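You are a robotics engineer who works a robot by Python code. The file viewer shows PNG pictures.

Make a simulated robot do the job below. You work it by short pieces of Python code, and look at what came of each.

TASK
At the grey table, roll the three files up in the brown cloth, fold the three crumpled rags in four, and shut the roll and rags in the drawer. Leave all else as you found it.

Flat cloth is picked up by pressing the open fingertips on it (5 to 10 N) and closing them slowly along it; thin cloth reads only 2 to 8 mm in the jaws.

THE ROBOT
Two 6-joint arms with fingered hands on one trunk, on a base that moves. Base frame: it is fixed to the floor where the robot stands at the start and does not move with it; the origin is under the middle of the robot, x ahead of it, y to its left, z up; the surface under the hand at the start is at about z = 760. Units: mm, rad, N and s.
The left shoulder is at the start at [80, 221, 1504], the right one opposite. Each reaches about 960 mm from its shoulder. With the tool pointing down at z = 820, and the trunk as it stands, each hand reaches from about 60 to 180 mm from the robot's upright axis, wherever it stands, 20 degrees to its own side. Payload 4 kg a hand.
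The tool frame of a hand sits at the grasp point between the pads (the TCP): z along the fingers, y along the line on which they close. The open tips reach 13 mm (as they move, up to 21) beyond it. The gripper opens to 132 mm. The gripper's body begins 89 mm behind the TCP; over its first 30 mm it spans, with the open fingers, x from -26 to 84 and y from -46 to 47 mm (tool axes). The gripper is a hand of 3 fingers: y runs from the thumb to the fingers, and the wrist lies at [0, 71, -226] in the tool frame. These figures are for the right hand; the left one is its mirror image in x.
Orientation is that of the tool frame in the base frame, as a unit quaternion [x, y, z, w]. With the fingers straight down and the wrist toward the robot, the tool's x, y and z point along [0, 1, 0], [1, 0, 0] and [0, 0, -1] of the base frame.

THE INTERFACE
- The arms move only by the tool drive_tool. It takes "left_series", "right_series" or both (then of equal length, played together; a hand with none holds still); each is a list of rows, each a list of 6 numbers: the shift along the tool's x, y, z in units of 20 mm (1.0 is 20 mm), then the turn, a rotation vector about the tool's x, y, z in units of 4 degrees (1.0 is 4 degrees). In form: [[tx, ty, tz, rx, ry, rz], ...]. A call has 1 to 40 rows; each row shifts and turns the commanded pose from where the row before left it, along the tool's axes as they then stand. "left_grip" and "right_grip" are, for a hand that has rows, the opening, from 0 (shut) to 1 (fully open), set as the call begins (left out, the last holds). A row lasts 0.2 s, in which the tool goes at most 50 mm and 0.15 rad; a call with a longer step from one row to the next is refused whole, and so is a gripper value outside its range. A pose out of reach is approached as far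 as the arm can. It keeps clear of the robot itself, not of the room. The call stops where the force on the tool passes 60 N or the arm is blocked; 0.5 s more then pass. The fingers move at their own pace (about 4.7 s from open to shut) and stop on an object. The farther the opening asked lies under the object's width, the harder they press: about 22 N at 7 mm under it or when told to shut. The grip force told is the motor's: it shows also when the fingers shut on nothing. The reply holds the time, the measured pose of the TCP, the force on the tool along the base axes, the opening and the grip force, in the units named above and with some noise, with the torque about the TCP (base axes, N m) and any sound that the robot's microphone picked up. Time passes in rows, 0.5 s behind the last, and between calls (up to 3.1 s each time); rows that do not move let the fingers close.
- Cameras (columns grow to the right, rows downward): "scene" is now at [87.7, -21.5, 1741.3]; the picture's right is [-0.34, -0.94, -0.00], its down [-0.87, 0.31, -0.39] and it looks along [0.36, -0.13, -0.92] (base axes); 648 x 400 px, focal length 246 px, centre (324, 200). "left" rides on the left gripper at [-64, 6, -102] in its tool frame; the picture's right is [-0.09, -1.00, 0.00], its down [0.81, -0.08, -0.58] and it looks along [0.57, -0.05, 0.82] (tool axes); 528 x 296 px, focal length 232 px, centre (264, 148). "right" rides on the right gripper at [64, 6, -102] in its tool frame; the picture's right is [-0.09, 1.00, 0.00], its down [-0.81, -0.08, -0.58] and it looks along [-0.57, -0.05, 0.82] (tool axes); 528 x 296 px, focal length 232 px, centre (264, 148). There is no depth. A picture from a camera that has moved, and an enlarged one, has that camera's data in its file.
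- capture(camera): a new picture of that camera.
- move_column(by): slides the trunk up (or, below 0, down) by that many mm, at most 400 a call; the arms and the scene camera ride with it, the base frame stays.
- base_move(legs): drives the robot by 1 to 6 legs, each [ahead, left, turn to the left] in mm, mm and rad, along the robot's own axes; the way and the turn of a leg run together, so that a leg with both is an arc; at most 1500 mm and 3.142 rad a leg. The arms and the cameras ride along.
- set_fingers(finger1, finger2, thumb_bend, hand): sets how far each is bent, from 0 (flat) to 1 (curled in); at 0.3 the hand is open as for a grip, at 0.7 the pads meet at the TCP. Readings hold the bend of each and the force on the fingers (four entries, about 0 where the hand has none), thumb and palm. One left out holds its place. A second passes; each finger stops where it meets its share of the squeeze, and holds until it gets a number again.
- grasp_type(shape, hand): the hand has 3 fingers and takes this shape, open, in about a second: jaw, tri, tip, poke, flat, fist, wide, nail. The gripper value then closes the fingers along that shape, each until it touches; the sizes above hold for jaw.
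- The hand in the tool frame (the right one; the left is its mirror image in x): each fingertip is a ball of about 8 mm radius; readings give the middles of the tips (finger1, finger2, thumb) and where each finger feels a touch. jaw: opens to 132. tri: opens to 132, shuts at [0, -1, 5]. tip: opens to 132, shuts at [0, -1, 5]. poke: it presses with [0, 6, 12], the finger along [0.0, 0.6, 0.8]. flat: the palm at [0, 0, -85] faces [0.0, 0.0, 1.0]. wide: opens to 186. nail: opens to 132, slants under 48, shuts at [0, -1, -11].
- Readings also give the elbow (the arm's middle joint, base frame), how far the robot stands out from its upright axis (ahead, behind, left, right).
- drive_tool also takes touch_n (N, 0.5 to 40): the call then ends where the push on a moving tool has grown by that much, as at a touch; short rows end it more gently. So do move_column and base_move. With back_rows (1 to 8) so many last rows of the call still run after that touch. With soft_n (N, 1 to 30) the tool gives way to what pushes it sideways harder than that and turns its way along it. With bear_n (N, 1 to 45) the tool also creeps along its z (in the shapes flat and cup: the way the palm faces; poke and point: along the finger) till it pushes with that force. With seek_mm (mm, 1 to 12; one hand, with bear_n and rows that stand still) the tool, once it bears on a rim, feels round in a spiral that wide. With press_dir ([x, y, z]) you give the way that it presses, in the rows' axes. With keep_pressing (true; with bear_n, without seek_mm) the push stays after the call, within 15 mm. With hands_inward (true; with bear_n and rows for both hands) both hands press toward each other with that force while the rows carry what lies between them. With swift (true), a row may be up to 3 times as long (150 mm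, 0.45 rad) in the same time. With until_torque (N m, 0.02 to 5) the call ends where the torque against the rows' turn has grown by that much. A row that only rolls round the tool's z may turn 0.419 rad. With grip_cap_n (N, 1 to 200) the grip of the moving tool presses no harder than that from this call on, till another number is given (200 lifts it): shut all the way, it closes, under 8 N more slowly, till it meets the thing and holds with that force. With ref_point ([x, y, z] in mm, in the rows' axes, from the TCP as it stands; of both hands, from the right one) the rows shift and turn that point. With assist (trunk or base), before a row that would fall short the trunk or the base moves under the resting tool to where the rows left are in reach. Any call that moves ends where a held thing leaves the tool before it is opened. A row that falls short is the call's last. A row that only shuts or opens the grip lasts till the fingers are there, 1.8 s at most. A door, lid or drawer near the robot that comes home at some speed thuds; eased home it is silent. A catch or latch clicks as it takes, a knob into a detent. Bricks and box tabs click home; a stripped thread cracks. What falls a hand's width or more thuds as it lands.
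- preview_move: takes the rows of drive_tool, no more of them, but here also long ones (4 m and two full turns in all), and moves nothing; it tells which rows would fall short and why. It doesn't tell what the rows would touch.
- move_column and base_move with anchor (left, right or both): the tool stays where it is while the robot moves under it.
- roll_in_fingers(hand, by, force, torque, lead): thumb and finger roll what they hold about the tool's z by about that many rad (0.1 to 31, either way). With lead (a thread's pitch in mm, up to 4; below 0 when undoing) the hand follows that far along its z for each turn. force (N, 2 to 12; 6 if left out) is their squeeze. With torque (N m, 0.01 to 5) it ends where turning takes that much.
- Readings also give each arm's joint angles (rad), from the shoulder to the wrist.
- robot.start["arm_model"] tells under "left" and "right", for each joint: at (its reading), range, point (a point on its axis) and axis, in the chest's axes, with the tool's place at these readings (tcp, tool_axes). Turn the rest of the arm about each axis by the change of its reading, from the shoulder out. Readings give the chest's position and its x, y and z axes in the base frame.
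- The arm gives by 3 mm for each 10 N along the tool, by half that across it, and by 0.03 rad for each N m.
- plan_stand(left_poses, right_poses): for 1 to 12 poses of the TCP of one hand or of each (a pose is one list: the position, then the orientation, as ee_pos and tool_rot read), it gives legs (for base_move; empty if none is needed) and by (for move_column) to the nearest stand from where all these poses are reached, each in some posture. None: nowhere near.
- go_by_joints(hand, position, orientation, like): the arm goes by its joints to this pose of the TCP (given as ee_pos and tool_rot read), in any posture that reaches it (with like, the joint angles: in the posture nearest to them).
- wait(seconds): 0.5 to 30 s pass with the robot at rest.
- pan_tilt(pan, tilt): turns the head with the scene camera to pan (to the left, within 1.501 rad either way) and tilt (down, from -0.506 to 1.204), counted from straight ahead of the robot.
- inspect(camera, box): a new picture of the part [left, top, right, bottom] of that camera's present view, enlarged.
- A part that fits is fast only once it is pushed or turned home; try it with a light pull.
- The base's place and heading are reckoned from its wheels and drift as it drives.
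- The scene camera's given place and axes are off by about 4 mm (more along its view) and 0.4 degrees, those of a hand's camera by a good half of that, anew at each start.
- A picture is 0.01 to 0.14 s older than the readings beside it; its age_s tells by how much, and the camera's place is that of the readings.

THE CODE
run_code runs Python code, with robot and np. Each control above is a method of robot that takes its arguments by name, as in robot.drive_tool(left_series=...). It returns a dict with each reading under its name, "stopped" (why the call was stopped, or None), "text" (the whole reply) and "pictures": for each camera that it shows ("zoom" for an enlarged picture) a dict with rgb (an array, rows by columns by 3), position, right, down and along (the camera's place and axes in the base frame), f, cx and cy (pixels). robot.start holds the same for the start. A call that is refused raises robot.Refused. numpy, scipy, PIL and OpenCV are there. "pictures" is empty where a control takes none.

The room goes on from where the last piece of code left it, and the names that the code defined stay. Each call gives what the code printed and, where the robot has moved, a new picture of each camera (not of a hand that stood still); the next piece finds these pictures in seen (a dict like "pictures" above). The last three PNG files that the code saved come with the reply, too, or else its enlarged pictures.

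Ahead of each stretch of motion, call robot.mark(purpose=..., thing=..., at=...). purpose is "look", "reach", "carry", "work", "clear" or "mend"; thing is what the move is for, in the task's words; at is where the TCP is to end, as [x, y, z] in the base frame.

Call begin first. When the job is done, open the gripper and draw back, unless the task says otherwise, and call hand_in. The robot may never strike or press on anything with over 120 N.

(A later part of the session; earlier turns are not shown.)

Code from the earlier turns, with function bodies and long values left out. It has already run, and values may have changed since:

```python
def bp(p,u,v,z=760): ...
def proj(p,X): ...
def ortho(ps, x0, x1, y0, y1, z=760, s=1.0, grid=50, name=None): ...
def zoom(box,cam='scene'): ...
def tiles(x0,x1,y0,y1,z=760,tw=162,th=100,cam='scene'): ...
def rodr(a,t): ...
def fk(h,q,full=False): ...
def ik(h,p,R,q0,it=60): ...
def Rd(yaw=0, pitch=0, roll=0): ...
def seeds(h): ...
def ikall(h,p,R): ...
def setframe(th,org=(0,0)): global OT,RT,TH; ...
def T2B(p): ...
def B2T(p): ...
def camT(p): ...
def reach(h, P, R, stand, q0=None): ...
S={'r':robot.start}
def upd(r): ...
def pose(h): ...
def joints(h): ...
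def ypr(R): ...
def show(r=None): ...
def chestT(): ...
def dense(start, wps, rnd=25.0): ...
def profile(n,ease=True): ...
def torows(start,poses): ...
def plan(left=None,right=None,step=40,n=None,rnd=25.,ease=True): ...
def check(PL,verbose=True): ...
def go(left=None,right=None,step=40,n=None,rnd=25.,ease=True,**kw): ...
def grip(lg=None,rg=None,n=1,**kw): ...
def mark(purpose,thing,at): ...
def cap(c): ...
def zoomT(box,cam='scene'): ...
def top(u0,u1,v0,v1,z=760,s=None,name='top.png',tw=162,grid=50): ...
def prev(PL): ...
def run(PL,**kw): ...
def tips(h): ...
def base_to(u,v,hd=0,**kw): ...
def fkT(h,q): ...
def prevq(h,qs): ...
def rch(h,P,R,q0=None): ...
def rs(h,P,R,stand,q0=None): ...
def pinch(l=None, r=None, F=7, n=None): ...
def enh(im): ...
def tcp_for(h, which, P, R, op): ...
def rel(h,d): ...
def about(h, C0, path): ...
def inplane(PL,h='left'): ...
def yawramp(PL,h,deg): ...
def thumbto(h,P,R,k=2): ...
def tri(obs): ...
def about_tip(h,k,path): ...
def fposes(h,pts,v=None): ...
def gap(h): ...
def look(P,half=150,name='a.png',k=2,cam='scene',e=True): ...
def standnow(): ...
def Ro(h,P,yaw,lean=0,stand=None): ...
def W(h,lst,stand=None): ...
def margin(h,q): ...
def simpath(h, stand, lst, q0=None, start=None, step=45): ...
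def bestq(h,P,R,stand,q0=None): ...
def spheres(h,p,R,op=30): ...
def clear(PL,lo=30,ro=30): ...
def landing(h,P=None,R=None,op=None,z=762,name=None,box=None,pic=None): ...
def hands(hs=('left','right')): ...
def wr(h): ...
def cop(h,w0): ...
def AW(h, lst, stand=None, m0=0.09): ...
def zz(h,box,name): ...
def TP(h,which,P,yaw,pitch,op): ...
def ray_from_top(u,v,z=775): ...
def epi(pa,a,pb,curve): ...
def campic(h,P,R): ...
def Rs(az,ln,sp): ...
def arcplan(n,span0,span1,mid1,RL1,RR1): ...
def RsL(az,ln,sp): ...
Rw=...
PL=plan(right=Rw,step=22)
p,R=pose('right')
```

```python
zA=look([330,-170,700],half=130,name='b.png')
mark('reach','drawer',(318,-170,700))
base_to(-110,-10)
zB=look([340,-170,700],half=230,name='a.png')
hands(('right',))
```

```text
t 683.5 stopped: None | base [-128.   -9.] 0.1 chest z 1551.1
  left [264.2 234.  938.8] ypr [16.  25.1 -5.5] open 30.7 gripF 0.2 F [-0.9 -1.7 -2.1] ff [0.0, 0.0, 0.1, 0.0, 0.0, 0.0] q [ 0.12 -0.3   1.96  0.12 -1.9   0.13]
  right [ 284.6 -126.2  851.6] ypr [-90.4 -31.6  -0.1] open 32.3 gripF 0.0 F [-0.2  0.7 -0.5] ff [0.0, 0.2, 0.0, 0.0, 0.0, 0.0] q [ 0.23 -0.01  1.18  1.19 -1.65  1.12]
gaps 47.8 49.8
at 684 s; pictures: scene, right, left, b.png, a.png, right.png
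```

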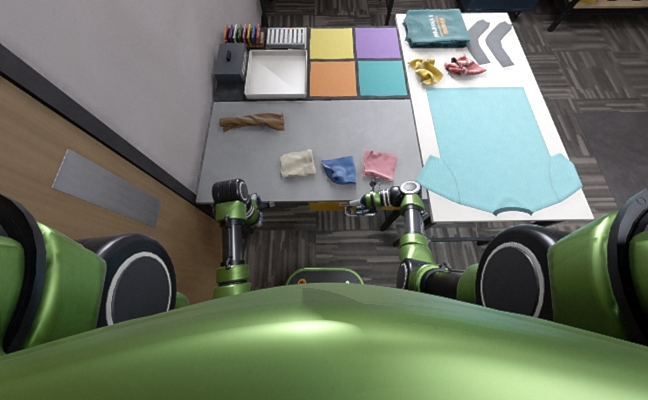

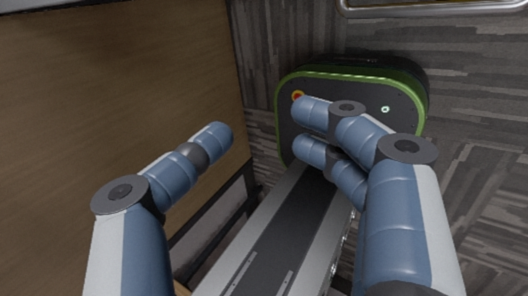

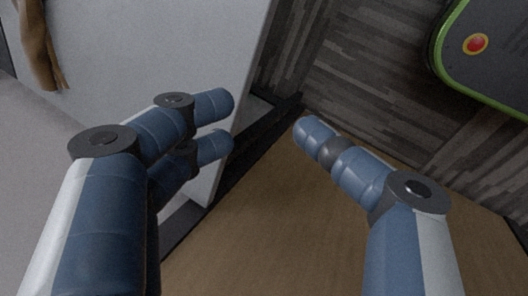

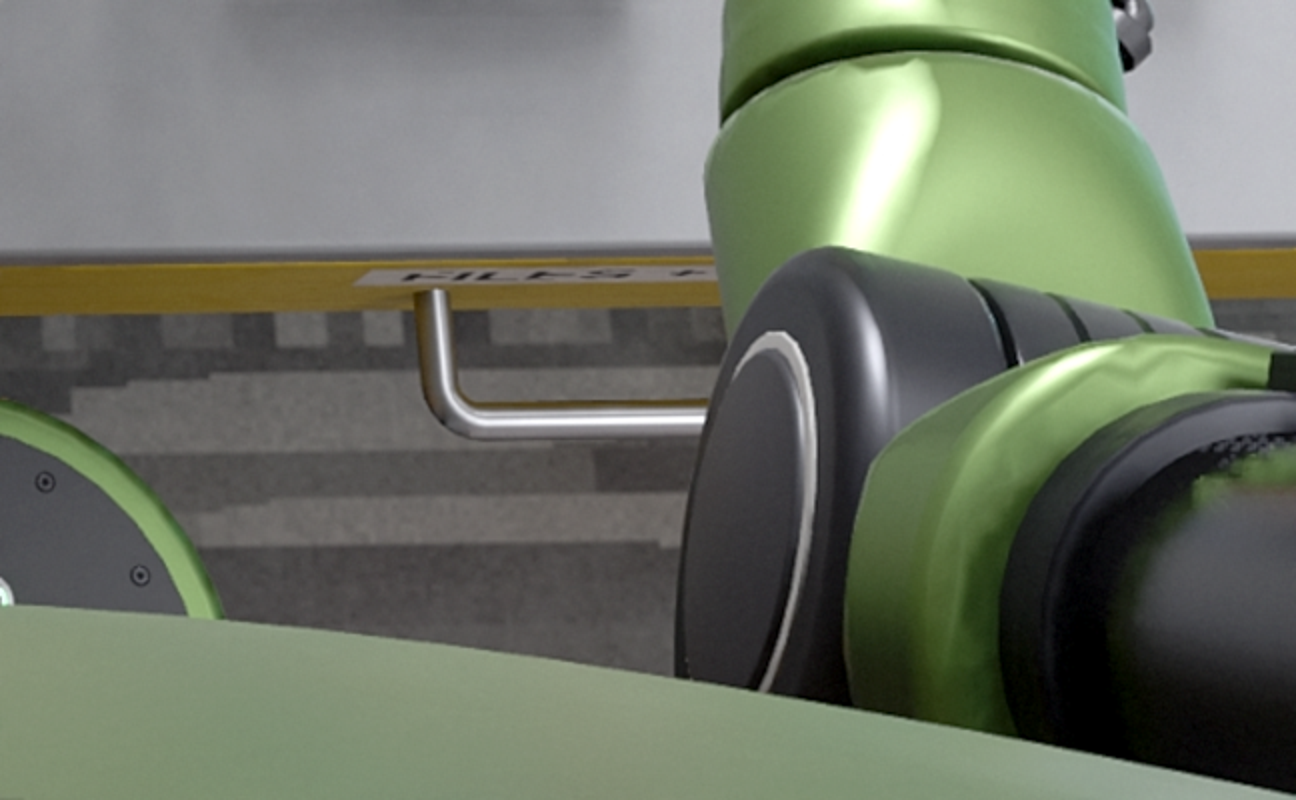

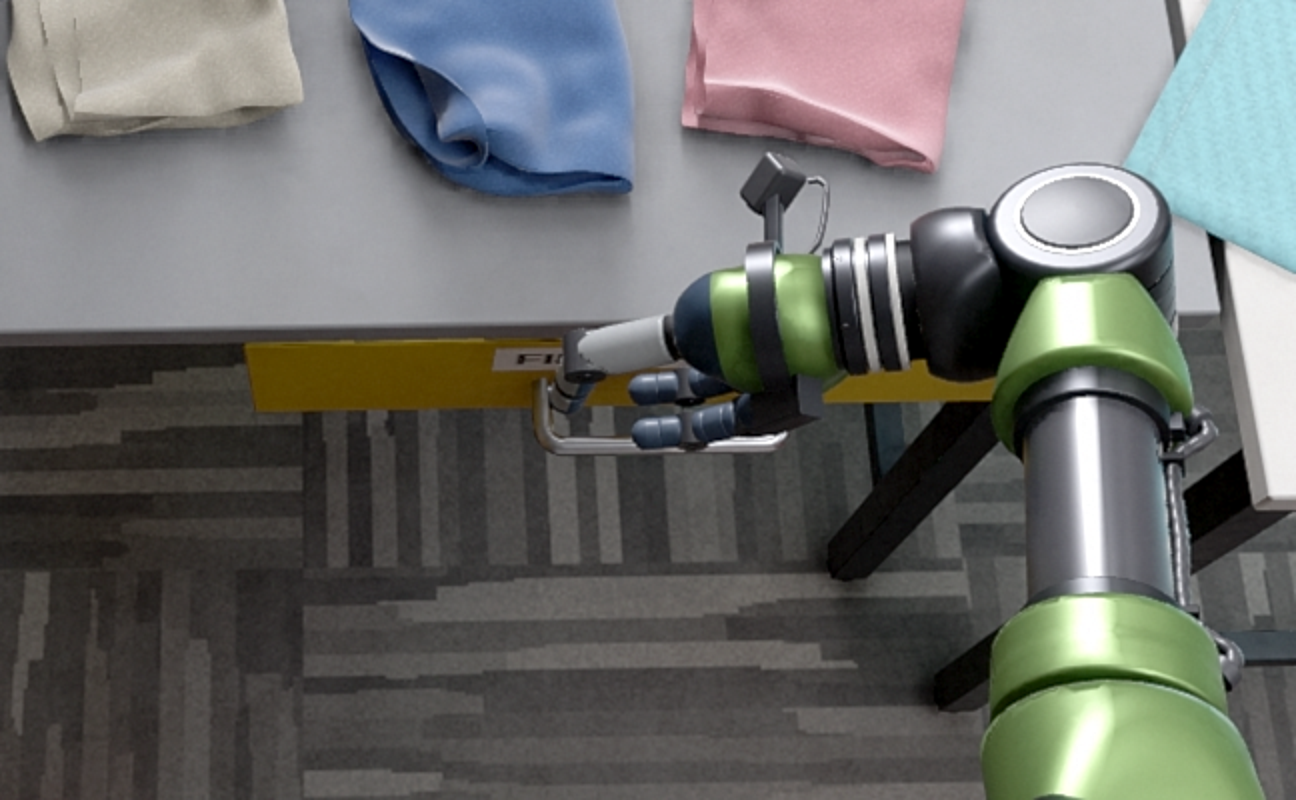

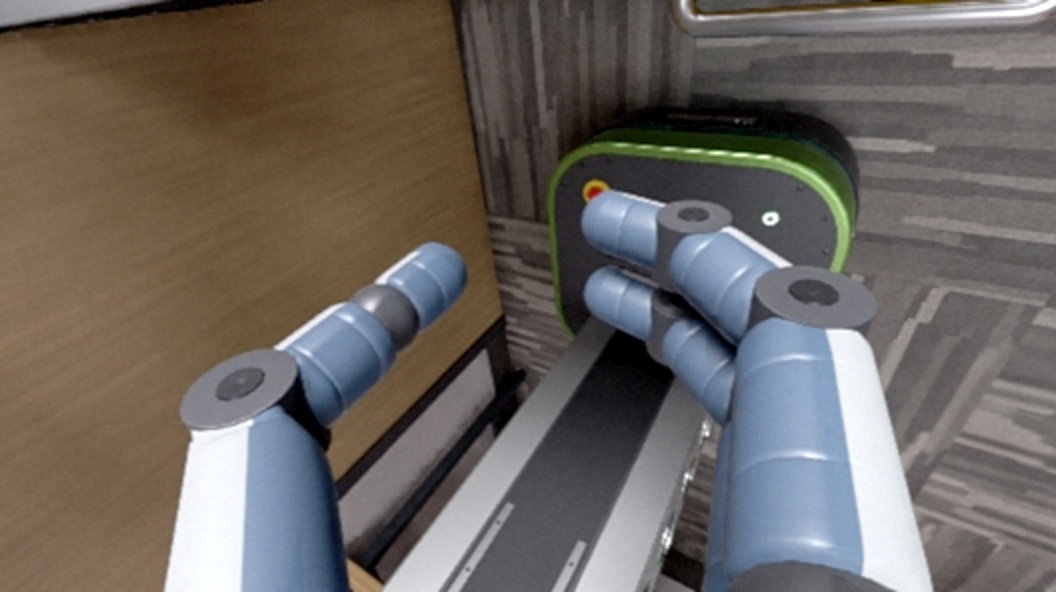

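```python
Rp=S['right_pic'];print(standnow(),S['r']['robot x, y, heading'],S['r']['chest position'])
print('bar left bend',tri([(zB,547/2,438/2),(Rp,688/2,18/2)]),tri([(zB,547/2,438/2),(zA,448/2,411/2)]))
print('bar right bend',tri([(zB,778/2,437/2),(Rp,1040/2,10/2)]))
print('post foot',tri([(zB,543/2,383/2),(zA,433/2,292/2)]))
print('label corner',tri([(zB,492/2,371/2),(zA,353/2,286/2)]))
print('table edge',np.round(bp(zB,100/2,328/2,761)),np.round(bp(zB,500/2,324/2,761)),np.round(bp(zA,300/2,247/2,761)))
def onplane(p,x,y,u):
    d=p['along']+p['right']*(x-p['cx'])/p['f']+p['down']*(y-p['cy'])/p['f'];return p['position']+d*(u-p['position'][0])/d[0]
for u in (365,372,380): print(u,np.round(onplane(zB,246/2,345/2,u)),np.round(onplane(zB,255/2,411/2,u)),np.round(onplane(zA,100/2,313/2,u)))
print('pink corner',np.round(bp(zB,683/2,126/2,765)),'blue',np.round(bp(zB,632/2,188/2,770)),'beige',np.round(bp(zB,36/2,140/2,767)))
```

```text
(np.float64(-119.26805791123407), np.float64(-5.540992124832186), np.float64(1551.0999999999997)) [-127.7, 12.8, -0.17] [-116.5, 14.5, 1551.1]
bar left bend (array([ 323.3, -112.2,  679.6]), [2.4, 2.4]) (array([ 330.8, -113.6,  664.5]), [1.9, 1.9])
bar right bend (array([ 320.1, -236.9,  695.4]), [3.4, 3.4])
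post foot (array([ 368.5, -113.6,  654.9]), [2.3, 2.3])
label corner (array([366.6, -82. , 682.7]), [2.9, 2.9])
table edge [362. 139. 761.] [364. -79. 761.] [369. -54. 761.]
365 [365.  61. 727.] [365.  62. 610.] [365. -10. 641.]
372 [372.  62. 708.] [372.  63. 589.] [372. -17. 583.]
380 [380.  64. 686.] [380.  65. 566.] [380. -25. 518.]
pink corner [ 482. -186.  765.] blue [ 442. -154.  770.] beige [473. 179. 767.]
at 684 s; pictures: none, as the robot has not moved
```

```python
U,V,_=standnow()
for cz in (1441,1400):
  for pt in (35,45,55):
    q=np.array([-0.2,-0.2,1.5,0.2,-1.2,0.3]);out=[]
    for u in (322,220,120,40):
        q,ok=reach('right',(u,-175,675),Rd(0,pt),(U,V,cz),q);out.append((u,ok,np.round(q,2).tolist(),round(float(margin('right',q)),2)))
    print(cz,pt,*out,sep='\n   ')
print(S['r']['trunk travel left (down, up)'])
```

```text
1441
   35
   (322, True, [-0.17, -0.12, 1.31, 0.02, -1.27, 0.17], 0.29)
   (220, True, [-0.26, -0.37, 1.51, 0.03, -1.22, 0.25], 0.38)
   (120, True, [-0.52, -0.58, 1.62, 0.05, -1.11, 0.5], 0.57)
   (40, True, [-1.43, -0.69, 1.65, 0.11, -0.98, 1.37], 0.44)
1441
   45
   (322, True, [-0.2, -0.2, 1.32, -0.02, -1.04, 0.21], 0.32)
   (220, True, [-0.33, -0.43, 1.49, -0.03, -0.98, 0.34], 0.45)
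   (120, True, [-0.8, -0.62, 1.57, -0.08, -0.89, 0.84], 0.53)
   (40, False, [-1.87, -0.64, 1.58, -0.08, -0.99, 2.22], 0.0)
1441
   55
   (322, True, [-0.23, -0.24, 1.28, -0.08, -0.79, 0.28], 0.35)
   (220, True, [-0.41, -0.46, 1.42, -0.15, -0.73, 0.52], 0.53)
   (120, True, [-1.29, -0.61, 1.48, -0.34, -0.82, 1.52], 0.54)
   (40, False, [-1.87, -0.52, 1.45, -0.13, -1.16, 2.71], 0.0)
1400
   35
   (322, True, [-0.17, -0.17, 1.48, 0.02, -1.4, 0.17], 0.29)
   (220, True, [-0.26, -0.42, 1.68, 0.02, -1.34, 0.26], 0.38)
   (120, True, [-0.52, -0.64, 1.78, 0.05, -1.22, 0.5], 0.51)
   (40, True, [-1.42, -0.75, 1.81, 0.1, -1.07, 1.38], 0.4)
1400
   45
   (322, True, [-0.2, -0.25, 1.5, -0.02, -1.17, 0.2], 0.32)
   (220, True, [-0.33, -0.49, 1.66, -0.03, -1.09, 0.34], 0.45)
   (120, True, [-0.8, -0.69, 1.74, -0.07, -0.99, 0.83], 0.47)
   (40, False, [-1.87, -0.71, 1.75, -0.08, -1.09, 2.21], 0.0)
1400
   55
   (322, True, [-0.23, -0.31, 1.47, -0.07, -0.91, 0.27], 0.35)
   (220, True, [-0.41, -0.53, 1.61, -0.14, -0.84, 0.49], 0.53)
   (120, True, [-1.29, -0.69, 1.66, -0.32, -0.92, 1.48], 0.46)
   (40, False, [-1.87, -0.59, 1.63, -0.13, -1.27, 2.69], 0.0)
[-804.0, 36.0]
at 684 s; pictures: none, as the robot has not moved
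```

```python
Rh=Rd(0,40)
pre=np.array([322,-175,675.])-Rh[:,2]*62
PL=plan(right=[(pre+[0,0,110],Rh)],step=40);print(len(PL['right']),prev(PL))
mark('reach','drawer',(322,-175,675))
run(PL,rg=36)
upd(robot.move_column(by=-110));show()
hands(('right',))
z=look([325,-175,690],half=110,name='a.png')
```

```text
18 []
t 687.6 stopped: None | base [-128.   -9.] 0.1 chest z 1551.3
  left [261.1 232.4 940.3] ypr [16.  25.2 -5.5] open 30.7 gripF 0.1 F [-0.7 -1.9 -2.8] ff [0.0, 0.0, 0.0, 0.0, 0.0, 0.0] q [ 0.12 -0.3   1.96  0.12 -1.9   0.13]
  right [ 279.6 -176.3  833.7] ypr [ 0.1 40.   0.1] open 35.9 gripF 0.0 F [1.4 3.9 2.6] ff [0.0, 0.0, 0.1, 0.1, 0.0, 0.0] q [-0.22 -0.32  1.61  0.   -1.29  0.22]
   right joints allow a turn about the tool's z of: [2.443, -3.316]
t 689.5 stopped: None | base [-128.   -9.] 0.1 chest z 1441.3
  left [261.  232.7 831.5] ypr [15.9 25.3 -5.5] open 30.7 gripF 0.1 F [-0.6 -1.9 -2.1] ff [0.0, 0.0, 0.1, 0.0, 0.1, 0.0] q [ 0.12 -0.3   1.96  0.12 -1.9   0.13]
  right [ 279.  -176.   724.2] ypr [ 0.1 40.   0.1] open 35.9 gripF 0.1 F [1.1 3.2 2.8] ff [0.1, 0.0, 0.0, 0.1, 0.0, 0.0] q [-0.22 -0.32  1.61  0.   -1.29  0.22]
gaps 47.8 53.2
at 689 s; pictures: scene, right, left, right.png, a.png
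```

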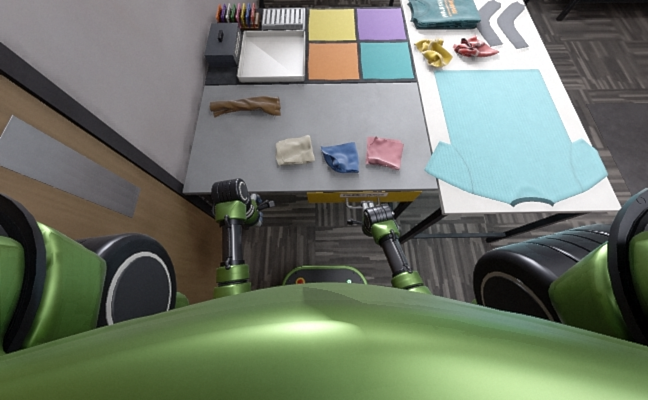

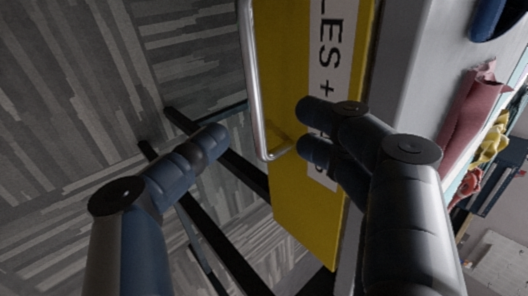

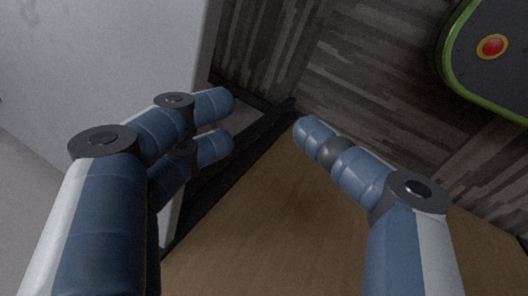

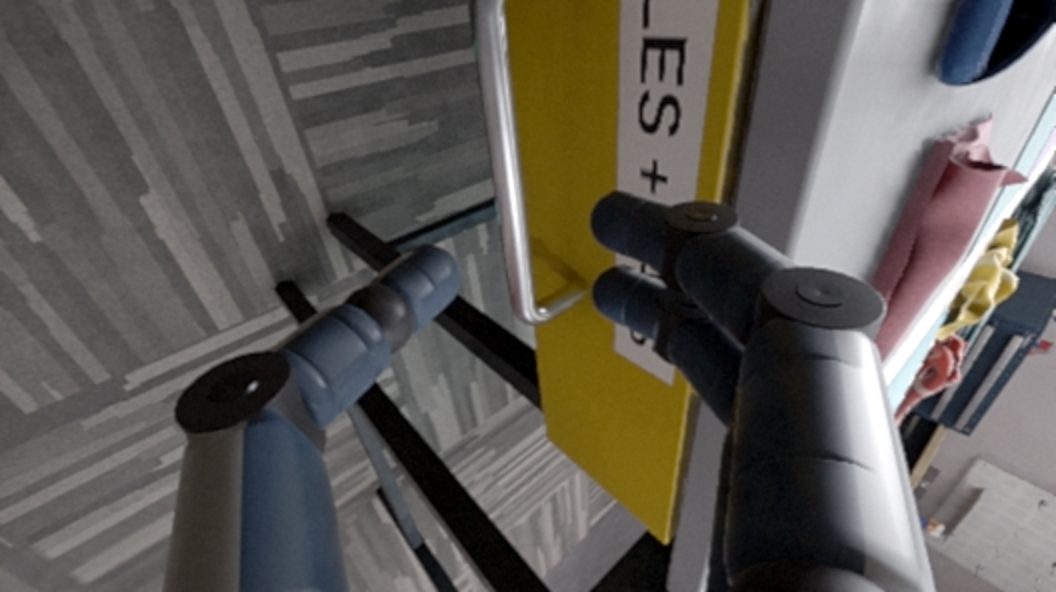

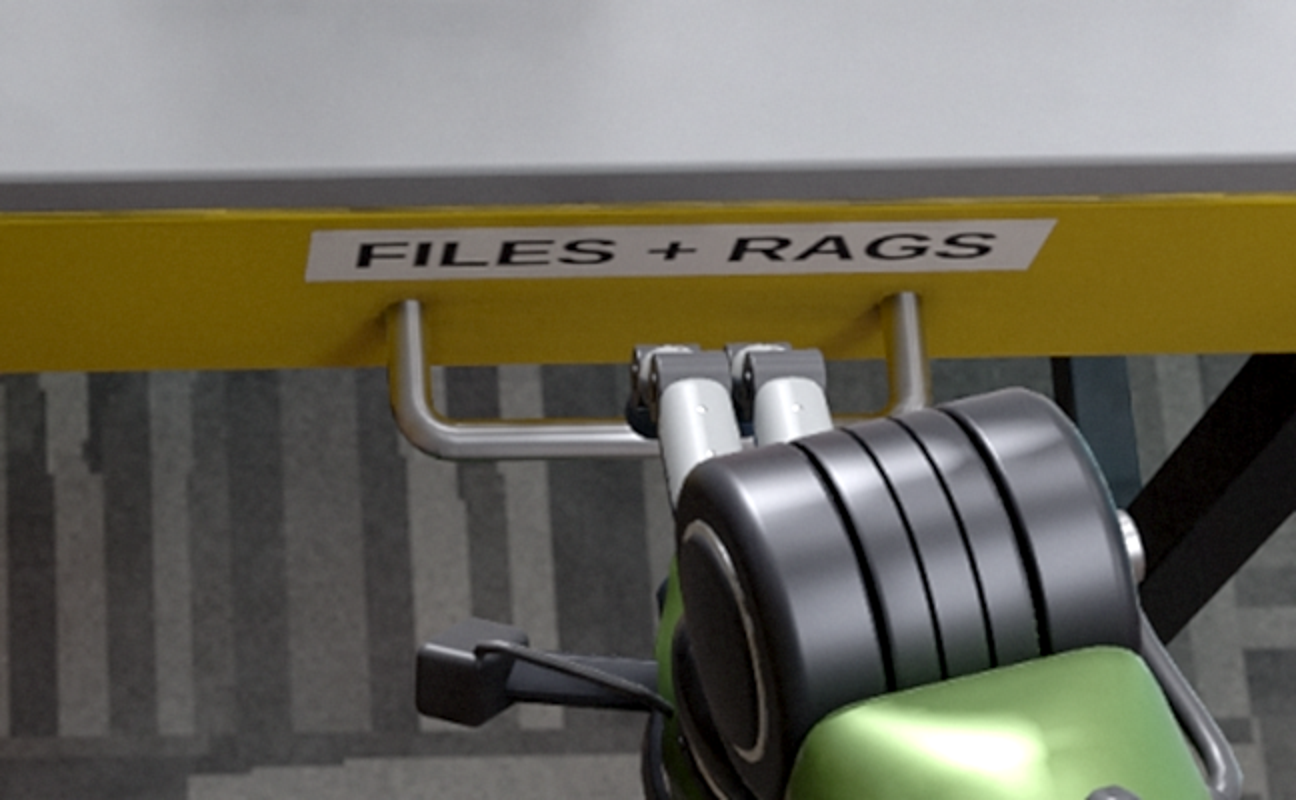

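```python
R2=S['right_pic']
def ray(p,x,y): return p['position'],p['along']+p['right']*(x-p['cx'])/p['f']+p['down']*(y-p['cy'])/p['f']
def linefix(obs):
    A=[];b=[]
    for p,x,y in obs:
        c,d=ray(p,x,y);n=np.array([d[2],-d[0]]);n/=np.linalg.norm(n);A.append(n);b.append(n@c[[0,2]])
    return np.linalg.lstsq(np.array(A),np.array(b),rcond=None)[0].round(1)
print('bar',linefix([(Rp,860/2,20/2),(R2,506/2,160/2)]),linefix([(z,560/2,440/2),(R2,506/2,160/2)]),linefix([(Rp,860/2,20/2),(R2,492/2,60/2)]))
print('right post foot',tri([(z,903/2,298/2),(R2,580/2,287/2)]))
print('face bottom',linefix([(z,250/2,369/2),(R2,545/2,430/2)]),'face top',linefix([(z,640/2,202/2),(R2,738/2,60/2)]))
print('face corners',np.round(onplane(R2,548/2,440/2,365)),np.round(onplane(R2,668/2,543/2,365)))
```

```text
bar [316.4 667.7] [330.  648.6] [316.3 666.7]
right post foot (array([ 367.5, -254.4,  655.3]), [3.4, 3.4])
face bottom [368.7 603.5] face top [371.7 722.6]
face corners [ 365. -429.  611.] [ 365. -425.  728.]
at 689 s; pictures: none, as the robot has not moved
```

```python
Rh=Rd(0,40);gp=np.array([316.5,-182,668.])+Rh[:,2]*3
mark('reach','drawer',gp)
go(right=[(gp-Rh[:,2]*30,Rh),(gp,Rh)],step=22)
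grip(rg=0,n=6)
hands(('right',))
print(np.round(tips('right'),1))
```

```text
t 690.9 stopped: None | base [-128.   -9.] 0.1 chest z 1441.3
  left [261.7 232.7 830.5] ypr [16.  25.2 -5.5] open 30.7 gripF 0.1 F [-0.8 -1.4 -2.3] ff [0.0, 0.0, 0.0, 0.0, 0.1, 0.0] q [ 0.12 -0.3   1.96  0.12 -1.9   0.13]
  right [ 318.8 -181.8  665.2] ypr [ 0.1 40.   0.1] open 35.9 gripF 0.1 F [0.7 3.3 3. ] ff [0.1, 0.0, 0.1, 0.0, 0.0, 0.1] q [-0.17 -0.15  1.28  0.   -1.13  0.17]
   right joints allow a turn about the tool's z of: [2.618, -3.142]
t 693.5 stopped: None | base [-128.   -9.] 0.1 chest z 1441.3
  left [261.7 232.7 830.4] ypr [16.  25.2 -5.5] open 30.7 gripF 0.1 F [-0.3 -1.8 -2.4] ff [0.0, 0.0, 0.0, 0.0, 0.0, 0.0] q [ 0.12 -0.3   1.96  0.12 -1.9   0.13]
  right [ 319.6 -181.8  664.1] ypr [ 0.1 40.   0.1] open 8.6 gripF 22.2 F [3.9 3.9 2.6] ff [9.8, 10.0, 0.1, 0.0, 20.9, 0.0] q [-0.17 -0.15  1.27  0.   -1.12  0.17]
   right joints allow a turn about the tool's z of: [2.618, -3.142]
gaps 47.8 22.2
[[ 331.8 -170.3  667.7]
 [ 332.9 -193.7  668.5]
 [ 314.5 -181.9  654.8]]
at 694 s; pictures: scene, right, right.png
```

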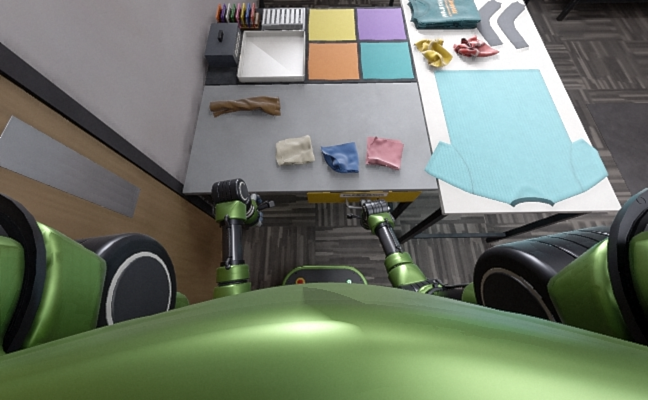

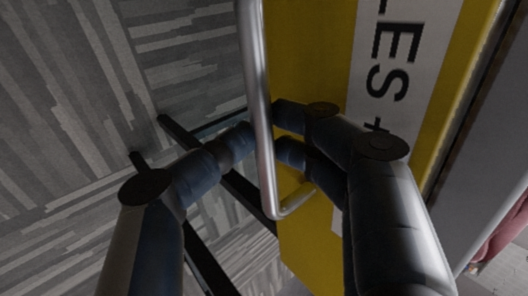

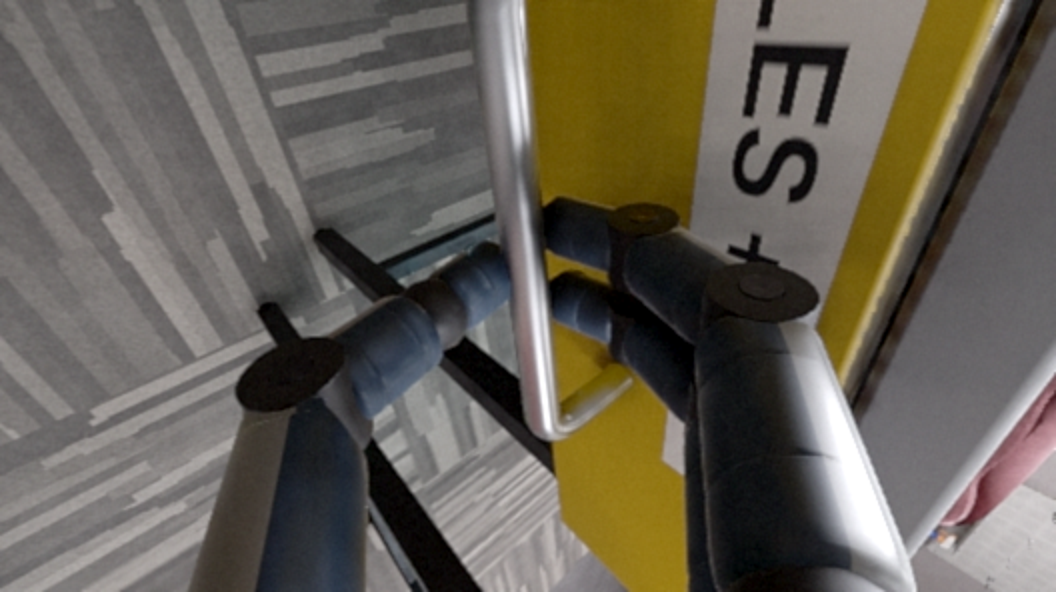

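```python
show()
hands(['right'])
```

```text
t 693.5 stopped: None | base [-128.   -9.] 0.1 chest z 1441.3
  left [261.7 232.7 830.4] ypr [16.  25.2 -5.5] open 30.7 gripF 0.1 F [-0.3 -1.8 -2.4] ff [0.0, 0.0, 0.0, 0.0, 0.0, 0.0] q [ 0.12 -0.3   1.96  0.12 -1.9   0.13]
  right [ 319.6 -181.8  664.1] ypr [ 0.1 40.   0.1] open 8.6 gripF 22.2 F [3.9 3.9 2.6] ff [9.8, 10.0, 0.1, 0.0, 20.9, 0.0] q [-0.17 -0.15  1.27  0.   -1.12  0.17]
   right joints allow a turn about the tool's z of: [2.618, -3.142]
gaps 47.8 22.2
at 694 s; pictures: right.png
```

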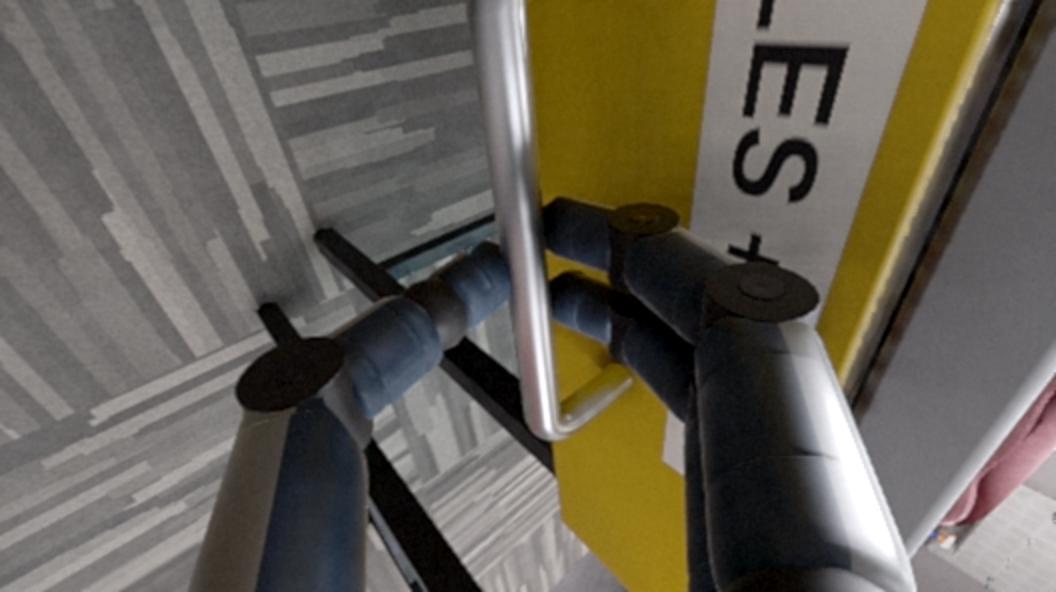

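```python
P,R=pose('right');print(P)
for u in (200,150,120,90,60,30):
    PL=plan(right=[(np.array([u,P[1],P[2]]),R)],step=15)
    print(u,prev(PL))
print(S['r']['text'])
```

```text
[ 319.59976122 -181.75324653  664.1       ]
200 []
150 []
120 []
90 []
60 []
30 ['right hand would fall short: row 21 (row 21: joint 1 at its end (1 is at the shoulder); short by 4.0 mm and 0.0 rad; the last pose is in reach with the trunk moved by 100.0 mm; with assist the robot looks for a place from which the rows are in reach)']
time: 693.5
left_ee_pos: [297.5, 184.8, 830.4]
left_tool_rot: [0.659, 0.719, 0.131, 0.18]
left_contact_force: [-0.6, -1.7, -2.4]
left_mean force: [-0.96, -1.61, -2.59]
left_ft_torque: [0.33, -0.16, 0.15]
left_opening: 30.7
left_grip_force: 0.1
left_shape: jaw
left_bend: [0.61, 0.61, 0.61]
left_finger forces: [0.0, 0.0, 0.0, 0.0, 0.0, 0.0]
left_fingertips: [[-11.7, 22.9, 4.4], [12.2, 23.2, 5.1], [-0.5, -24.7, 4.7]]
left_joint angles: [0.122, -0.304, 0.0, 1.962, 0.12, -1.901, 0.133]
left_elbow: [-81.0, 221.0, 1072.0]
right_ee_pos: [284.0, -233.5, 664.1]
right_tool_rot: [0.718, 0.606, 0.221, 0.261]
right_contact_force: [4.5, 3.2, 2.6]
right_mean force: [2.93, 2.97, 2.7]
right_ft_torque: [-0.42, 0.29, -0.36]
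right_opening: 8.6
right_grip_force: 22.2
right_shape: jaw
right_bend: [0.68, 0.68, 0.68]
right_finger forces: [9.8, 10.0, 0.1, 0.0, 20.9, 0.0]
right_fingertips: [[11.4, 11.7, 5.1], [-12.0, 13.0, 5.1], [-0.1, -9.9, 3.8]]
right_touch: [[10.3, 7.1, 3.2], [-12.5, 7.0, 3.3], [-1.1, -5.6, 1.8]]
right_joint angles: [-0.173, -0.147, 0.0, 1.271, 0.0, -1.122, 0.169]
right_elbow: [-99.0, -218.0, 1065.0]
right joints allow a turn about the tool's z of: [2.618, -3.142]
trunk travel left (down, up): [-694.0, 146.0]
robot x, y, heading: [-128.1, 12.6, -0.17]
stands out: [470.0, 290.0, 300.0, 300.0]
chest position: [-120.5, 12.9, 1441.3]
chest axes: [[0.9851, -0.1722, -0.0015], [0.1722, 0.9851, 0.0], [0.0015, -0.0002, 1.0]]
head pan, tilt: [0.0, 1.199]
at 694 s; pictures: scene
```

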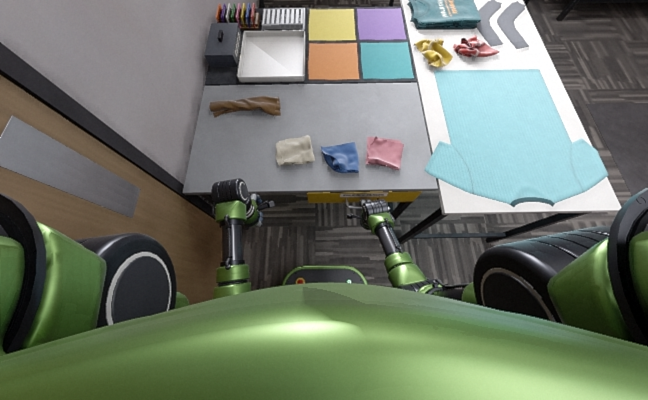

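```python
mark('work','drawer',[65,-182,664])
P,R=pose('right')
r=go(right=[(np.array([65,P[1],P[2]]),R)],step=12,touch_n=25,soft_n=10)
print([l for l in r['text'].split('\n') if 'sound' in l or 'heard' in l or 'stop' in l])
hands(['right'])
top(100,700,-500,250,z=728,name='top.png',tw=108)
```

```text
t 704.2 stopped: None | base [-128.   -9.] 0.1 chest z 1441.3
  left [261.5 232.2 830.6] ypr [16.  25.2 -5.5] open 30.7 gripF 0.2 F [-0.6 -1.7 -2. ] ff [0.0, 0.0, 0.0, 0.1, 0.1, 0.0] q [ 0.12 -0.3   1.96  0.12 -1.9   0.13]
  right [  65.2 -183.   663.9] ypr [ 0.1 40.1 -0.2] open 8.8 gripF 22.3 F [ 3.2 -1.4 -0.4] ff [10.2, 10.3, 0.0, 0.0, 19.8, 0.0] q [-1.22 -0.66  1.57 -0.   -0.92  1.22]
   right joints allow a turn about the tool's z of: [0.524, -1.396]
[]
gaps 47.8 22.2
at 704 s; pictures: scene, right, right.png, top.png
```

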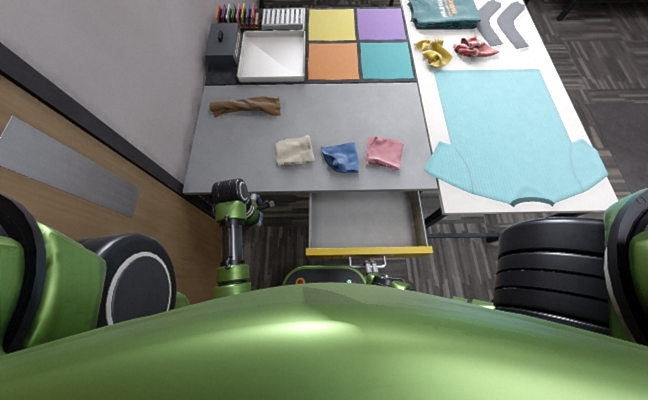

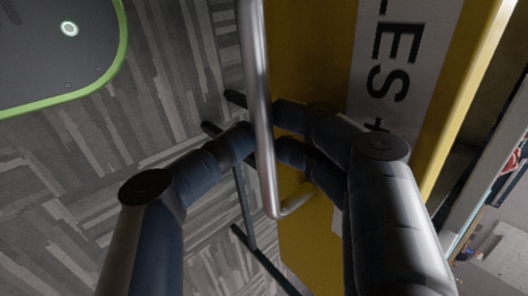

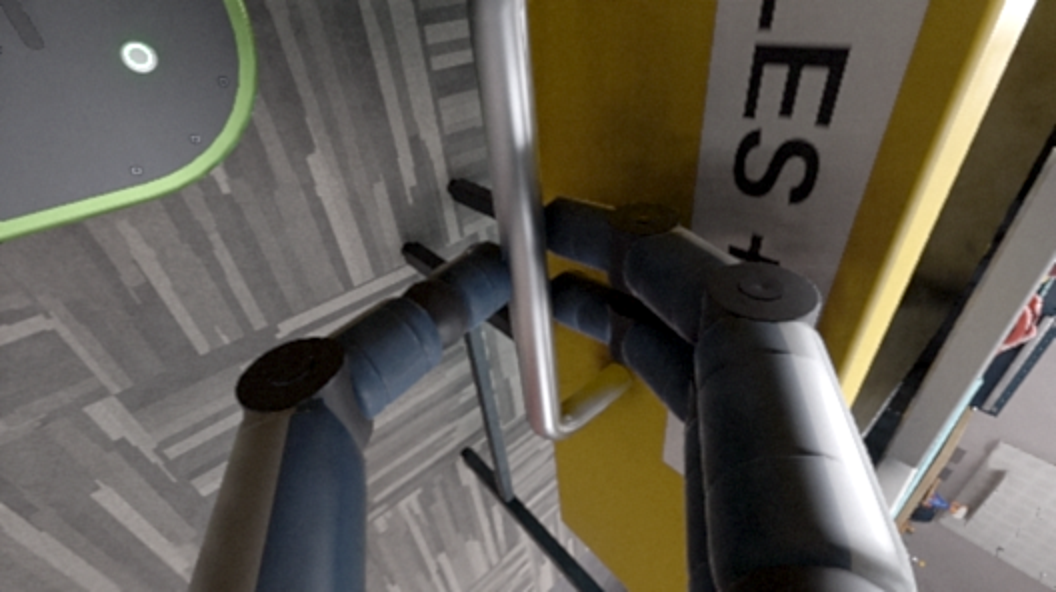

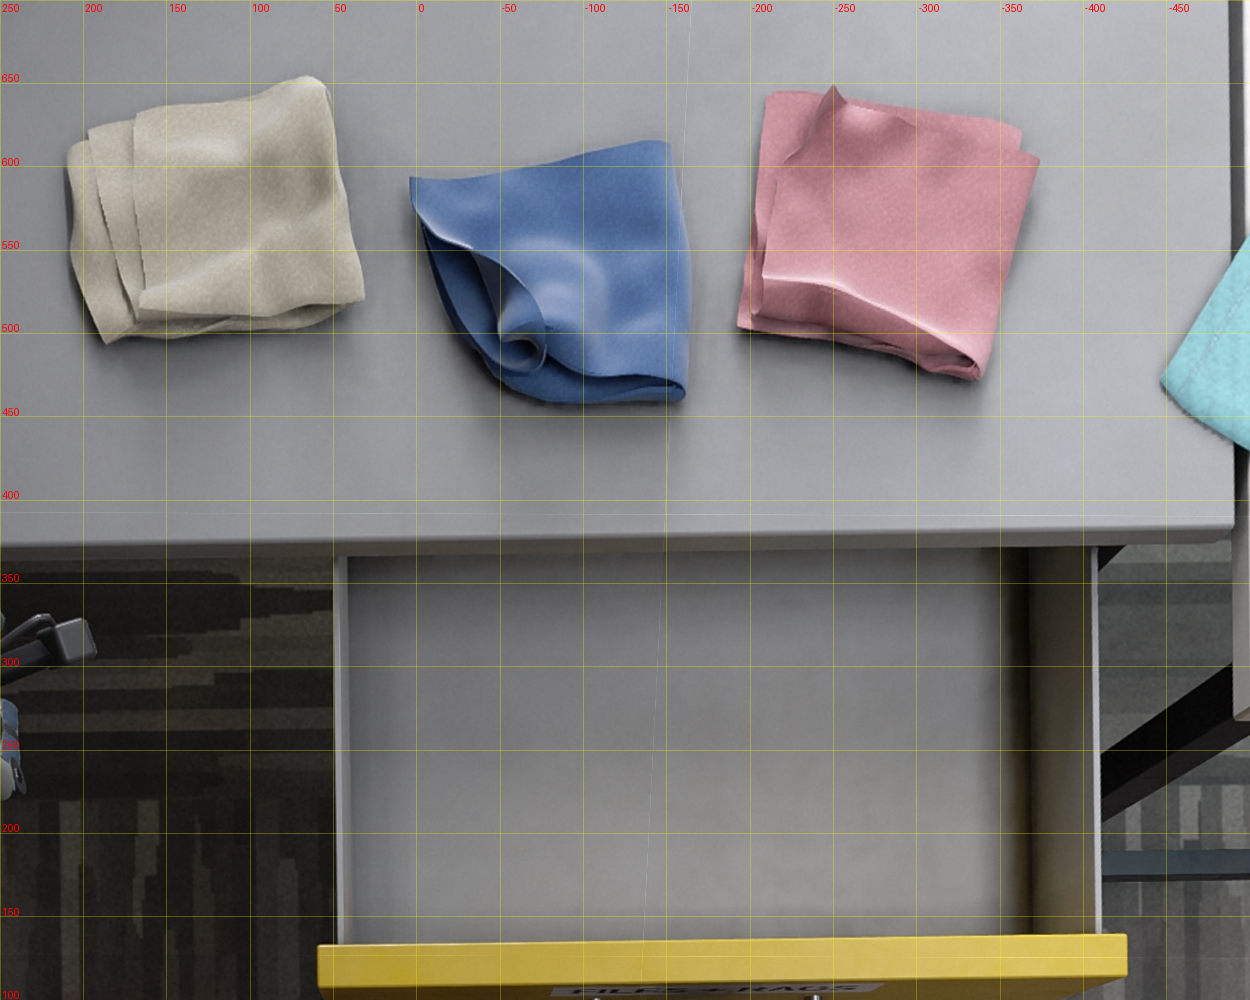

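```python
P,R=pose('right')
for pit in (40,33,28):
  for u in (40,20,0,-20,-40):
    PL=plan(right=[(np.array([u,P[1],P[2]]),Rd(0,pit))],step=8)
    print(pit,u,[s[:150] for s in prev(PL)])
z=look([240,-180,660],330,'a.png')
```

```text
40 40 []
40 20 ['right hand would fall short: row 6, 7 (row 6: joint 1 at its end (1 is at the shoulder); short by 5.0 mm and 0.0 rad; no clear posture reaches the las']
40 0 ['right hand would fall short: row 6, 7, 8, 9 (row 6: joint 1 at its end (1 is at the shoulder); short by 9.0 mm and 0.0 rad; no clear posture reaches t']
40 -20 ['right hand would fall short: row 6, 7, 8, 9, 10, 11, 12 (row 6: joint 1 at its end (1 is at the shoulder); short by 7.0 mm and 0.0 rad; no clear postu']
40 -40 ['right hand would fall short: row 6, 7, 8, 9, 10, 11, 12, 13, 14 (row 6: joint 1 at its end (1 is at the shoulder); short by 9.0 mm and 0.0 rad; no cle']
33 40 []
33 20 []
33 0 ['right hand would fall short: row 9 (row 9: joint 1 at its end (1 is at the shoulder); short by 6.0 mm and 0.0 rad; the last pose is in reach with the ']
33 -20 ['right hand would fall short: row 8, 9, 10, 11, 13 (row 8: joint 1 at its end (1 is at the shoulder); short by 7.0 mm and 0.0 rad; no clear posture rea']
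33 -40 ['right hand would fall short: row 7, 8, 9, 10, 11, 12, 13, 14 (row 7: joint 1 at its end (1 is at the shoulder); short by 6.0 mm and 0.0 rad; no clear ']
28 40 []
28 20 []
28 0 []
28 -20 ['right hand would fall short: row 12 (row 12: joint 1 at its end (1 is at the shoulder); short by 8.0 mm and 0.017 rad; the last pose is in reach with ']
28 -40 ['right hand would fall short: row 9, 10, 11, 12, 13, 15 (row 9: joint 1 at its end (1 is at the shoulder); short by 6.0 mm and 0.0 rad; no clear postur']
at 704 s; pictures: scene, a.png
```

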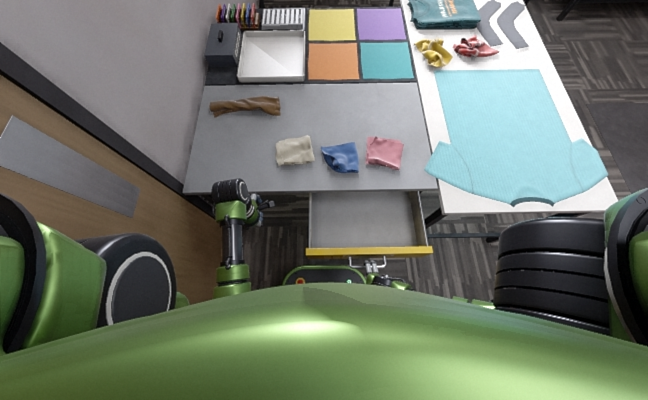

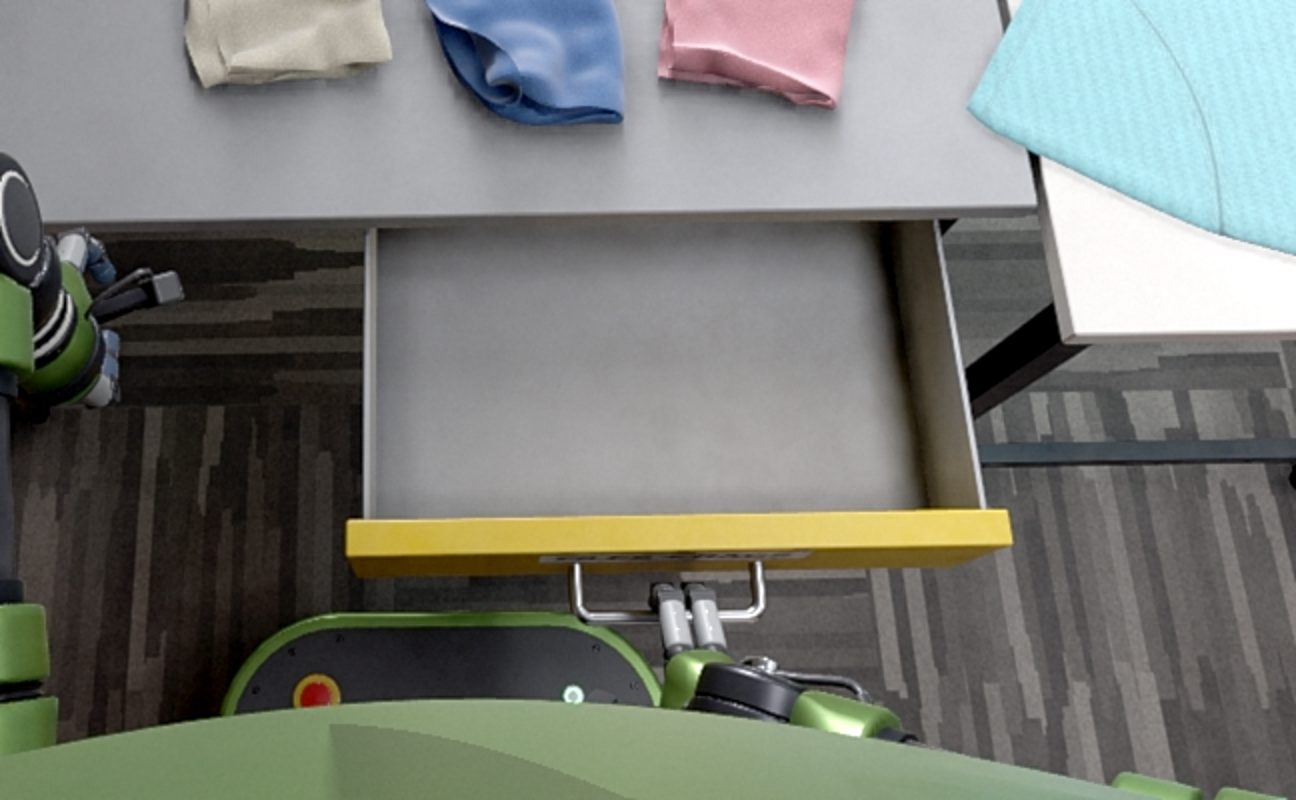

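```python
mark('work','drawer',[2,-183,664])
P,R=pose('right')
r=go(right=[(np.array([2,P[1],P[2]]),Rd(0,28))],step=8,touch_n=12)
hands(['right'])
z=look([220,-180,660],330,'a.png')
```

```text
t 707.4 stopped: None | base [-128.   -9.] 0.1 chest z 1441.3
  left [261.5 232.  830.7] ypr [16.  25.2 -5.5] open 30.7 gripF 0.1 F [-0.9 -1.9 -2.7] ff [0.1, 0.1, 0.0, 0.1, 0.0, 0.0] q [ 0.12 -0.3   1.96  0.12 -1.9   0.13]
  right [   3.  -183.2  663.3] ypr [ 0.1 28.1 -0.2] open 8.6 gripF 21.8 F [ 2.6 -2.   0.4] ff [9.1, 9.2, 0.0, 0.0, 19.9, 0.0] q [-1.54 -0.68  1.63  0.25 -0.97  1.39]
   right joints allow a turn about the tool's z of: [0.349, -1.047]
gaps 47.8 21.8
at 707 s; pictures: scene, right, right.png, a.png
```

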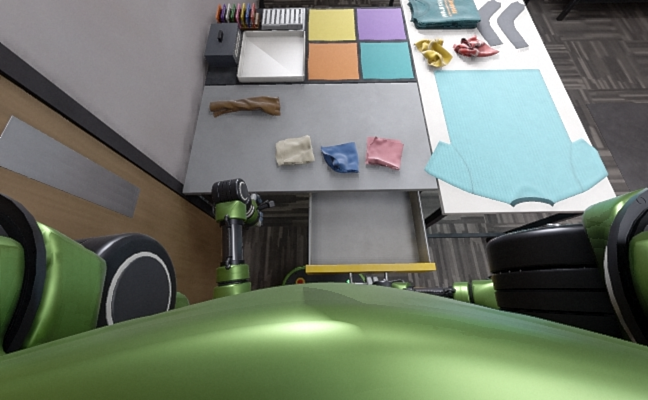

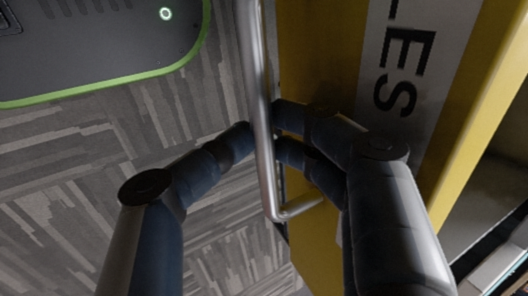

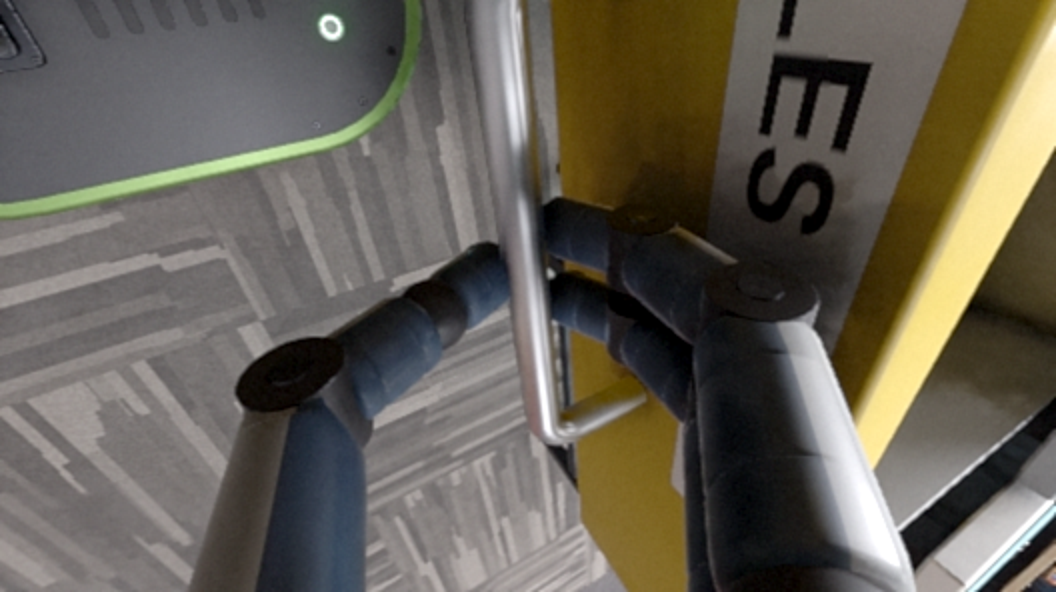

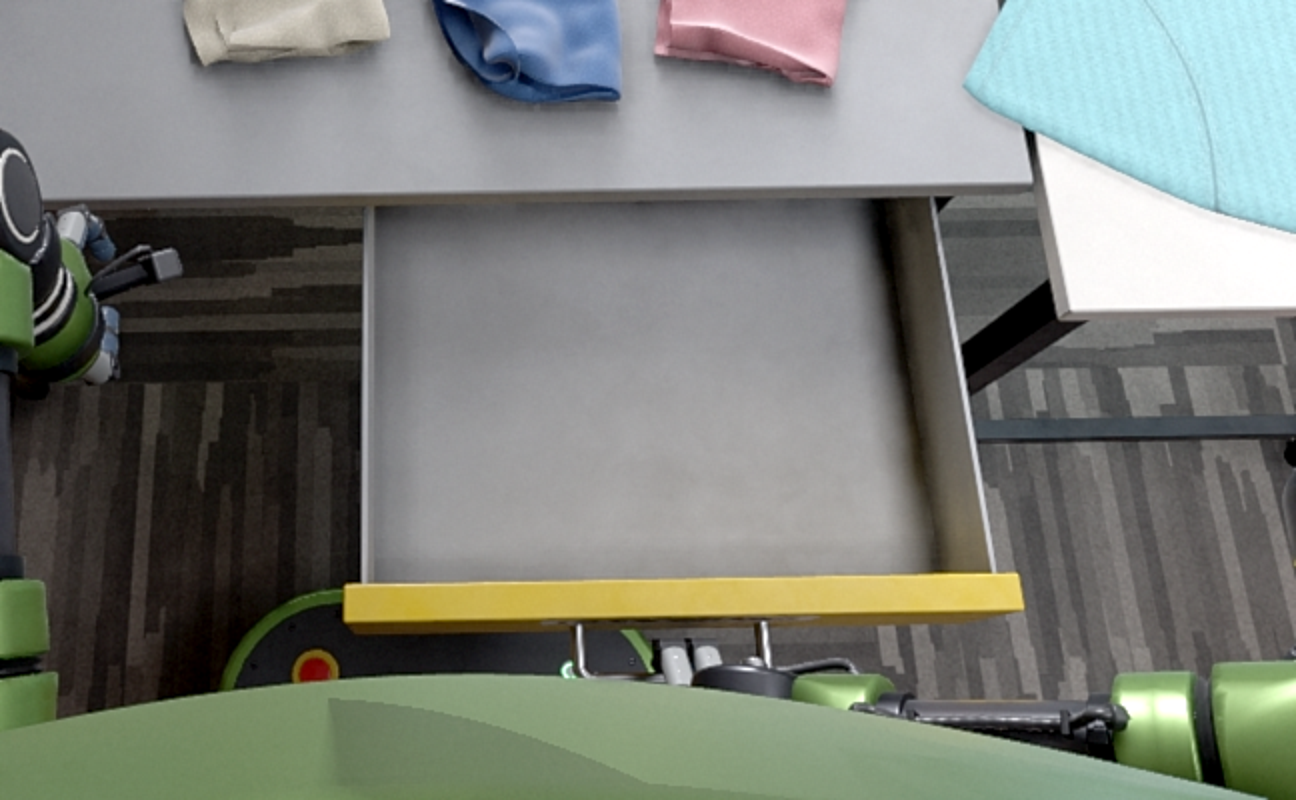

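```python
look([550,110,775],110,'a.png');look([520,-85,775],110,'b.png');top(400,680,-400,250,z=772,name='top.png',tw=81)
```

```text
at 707 s; pictures: a.png, b.png, top.png
```

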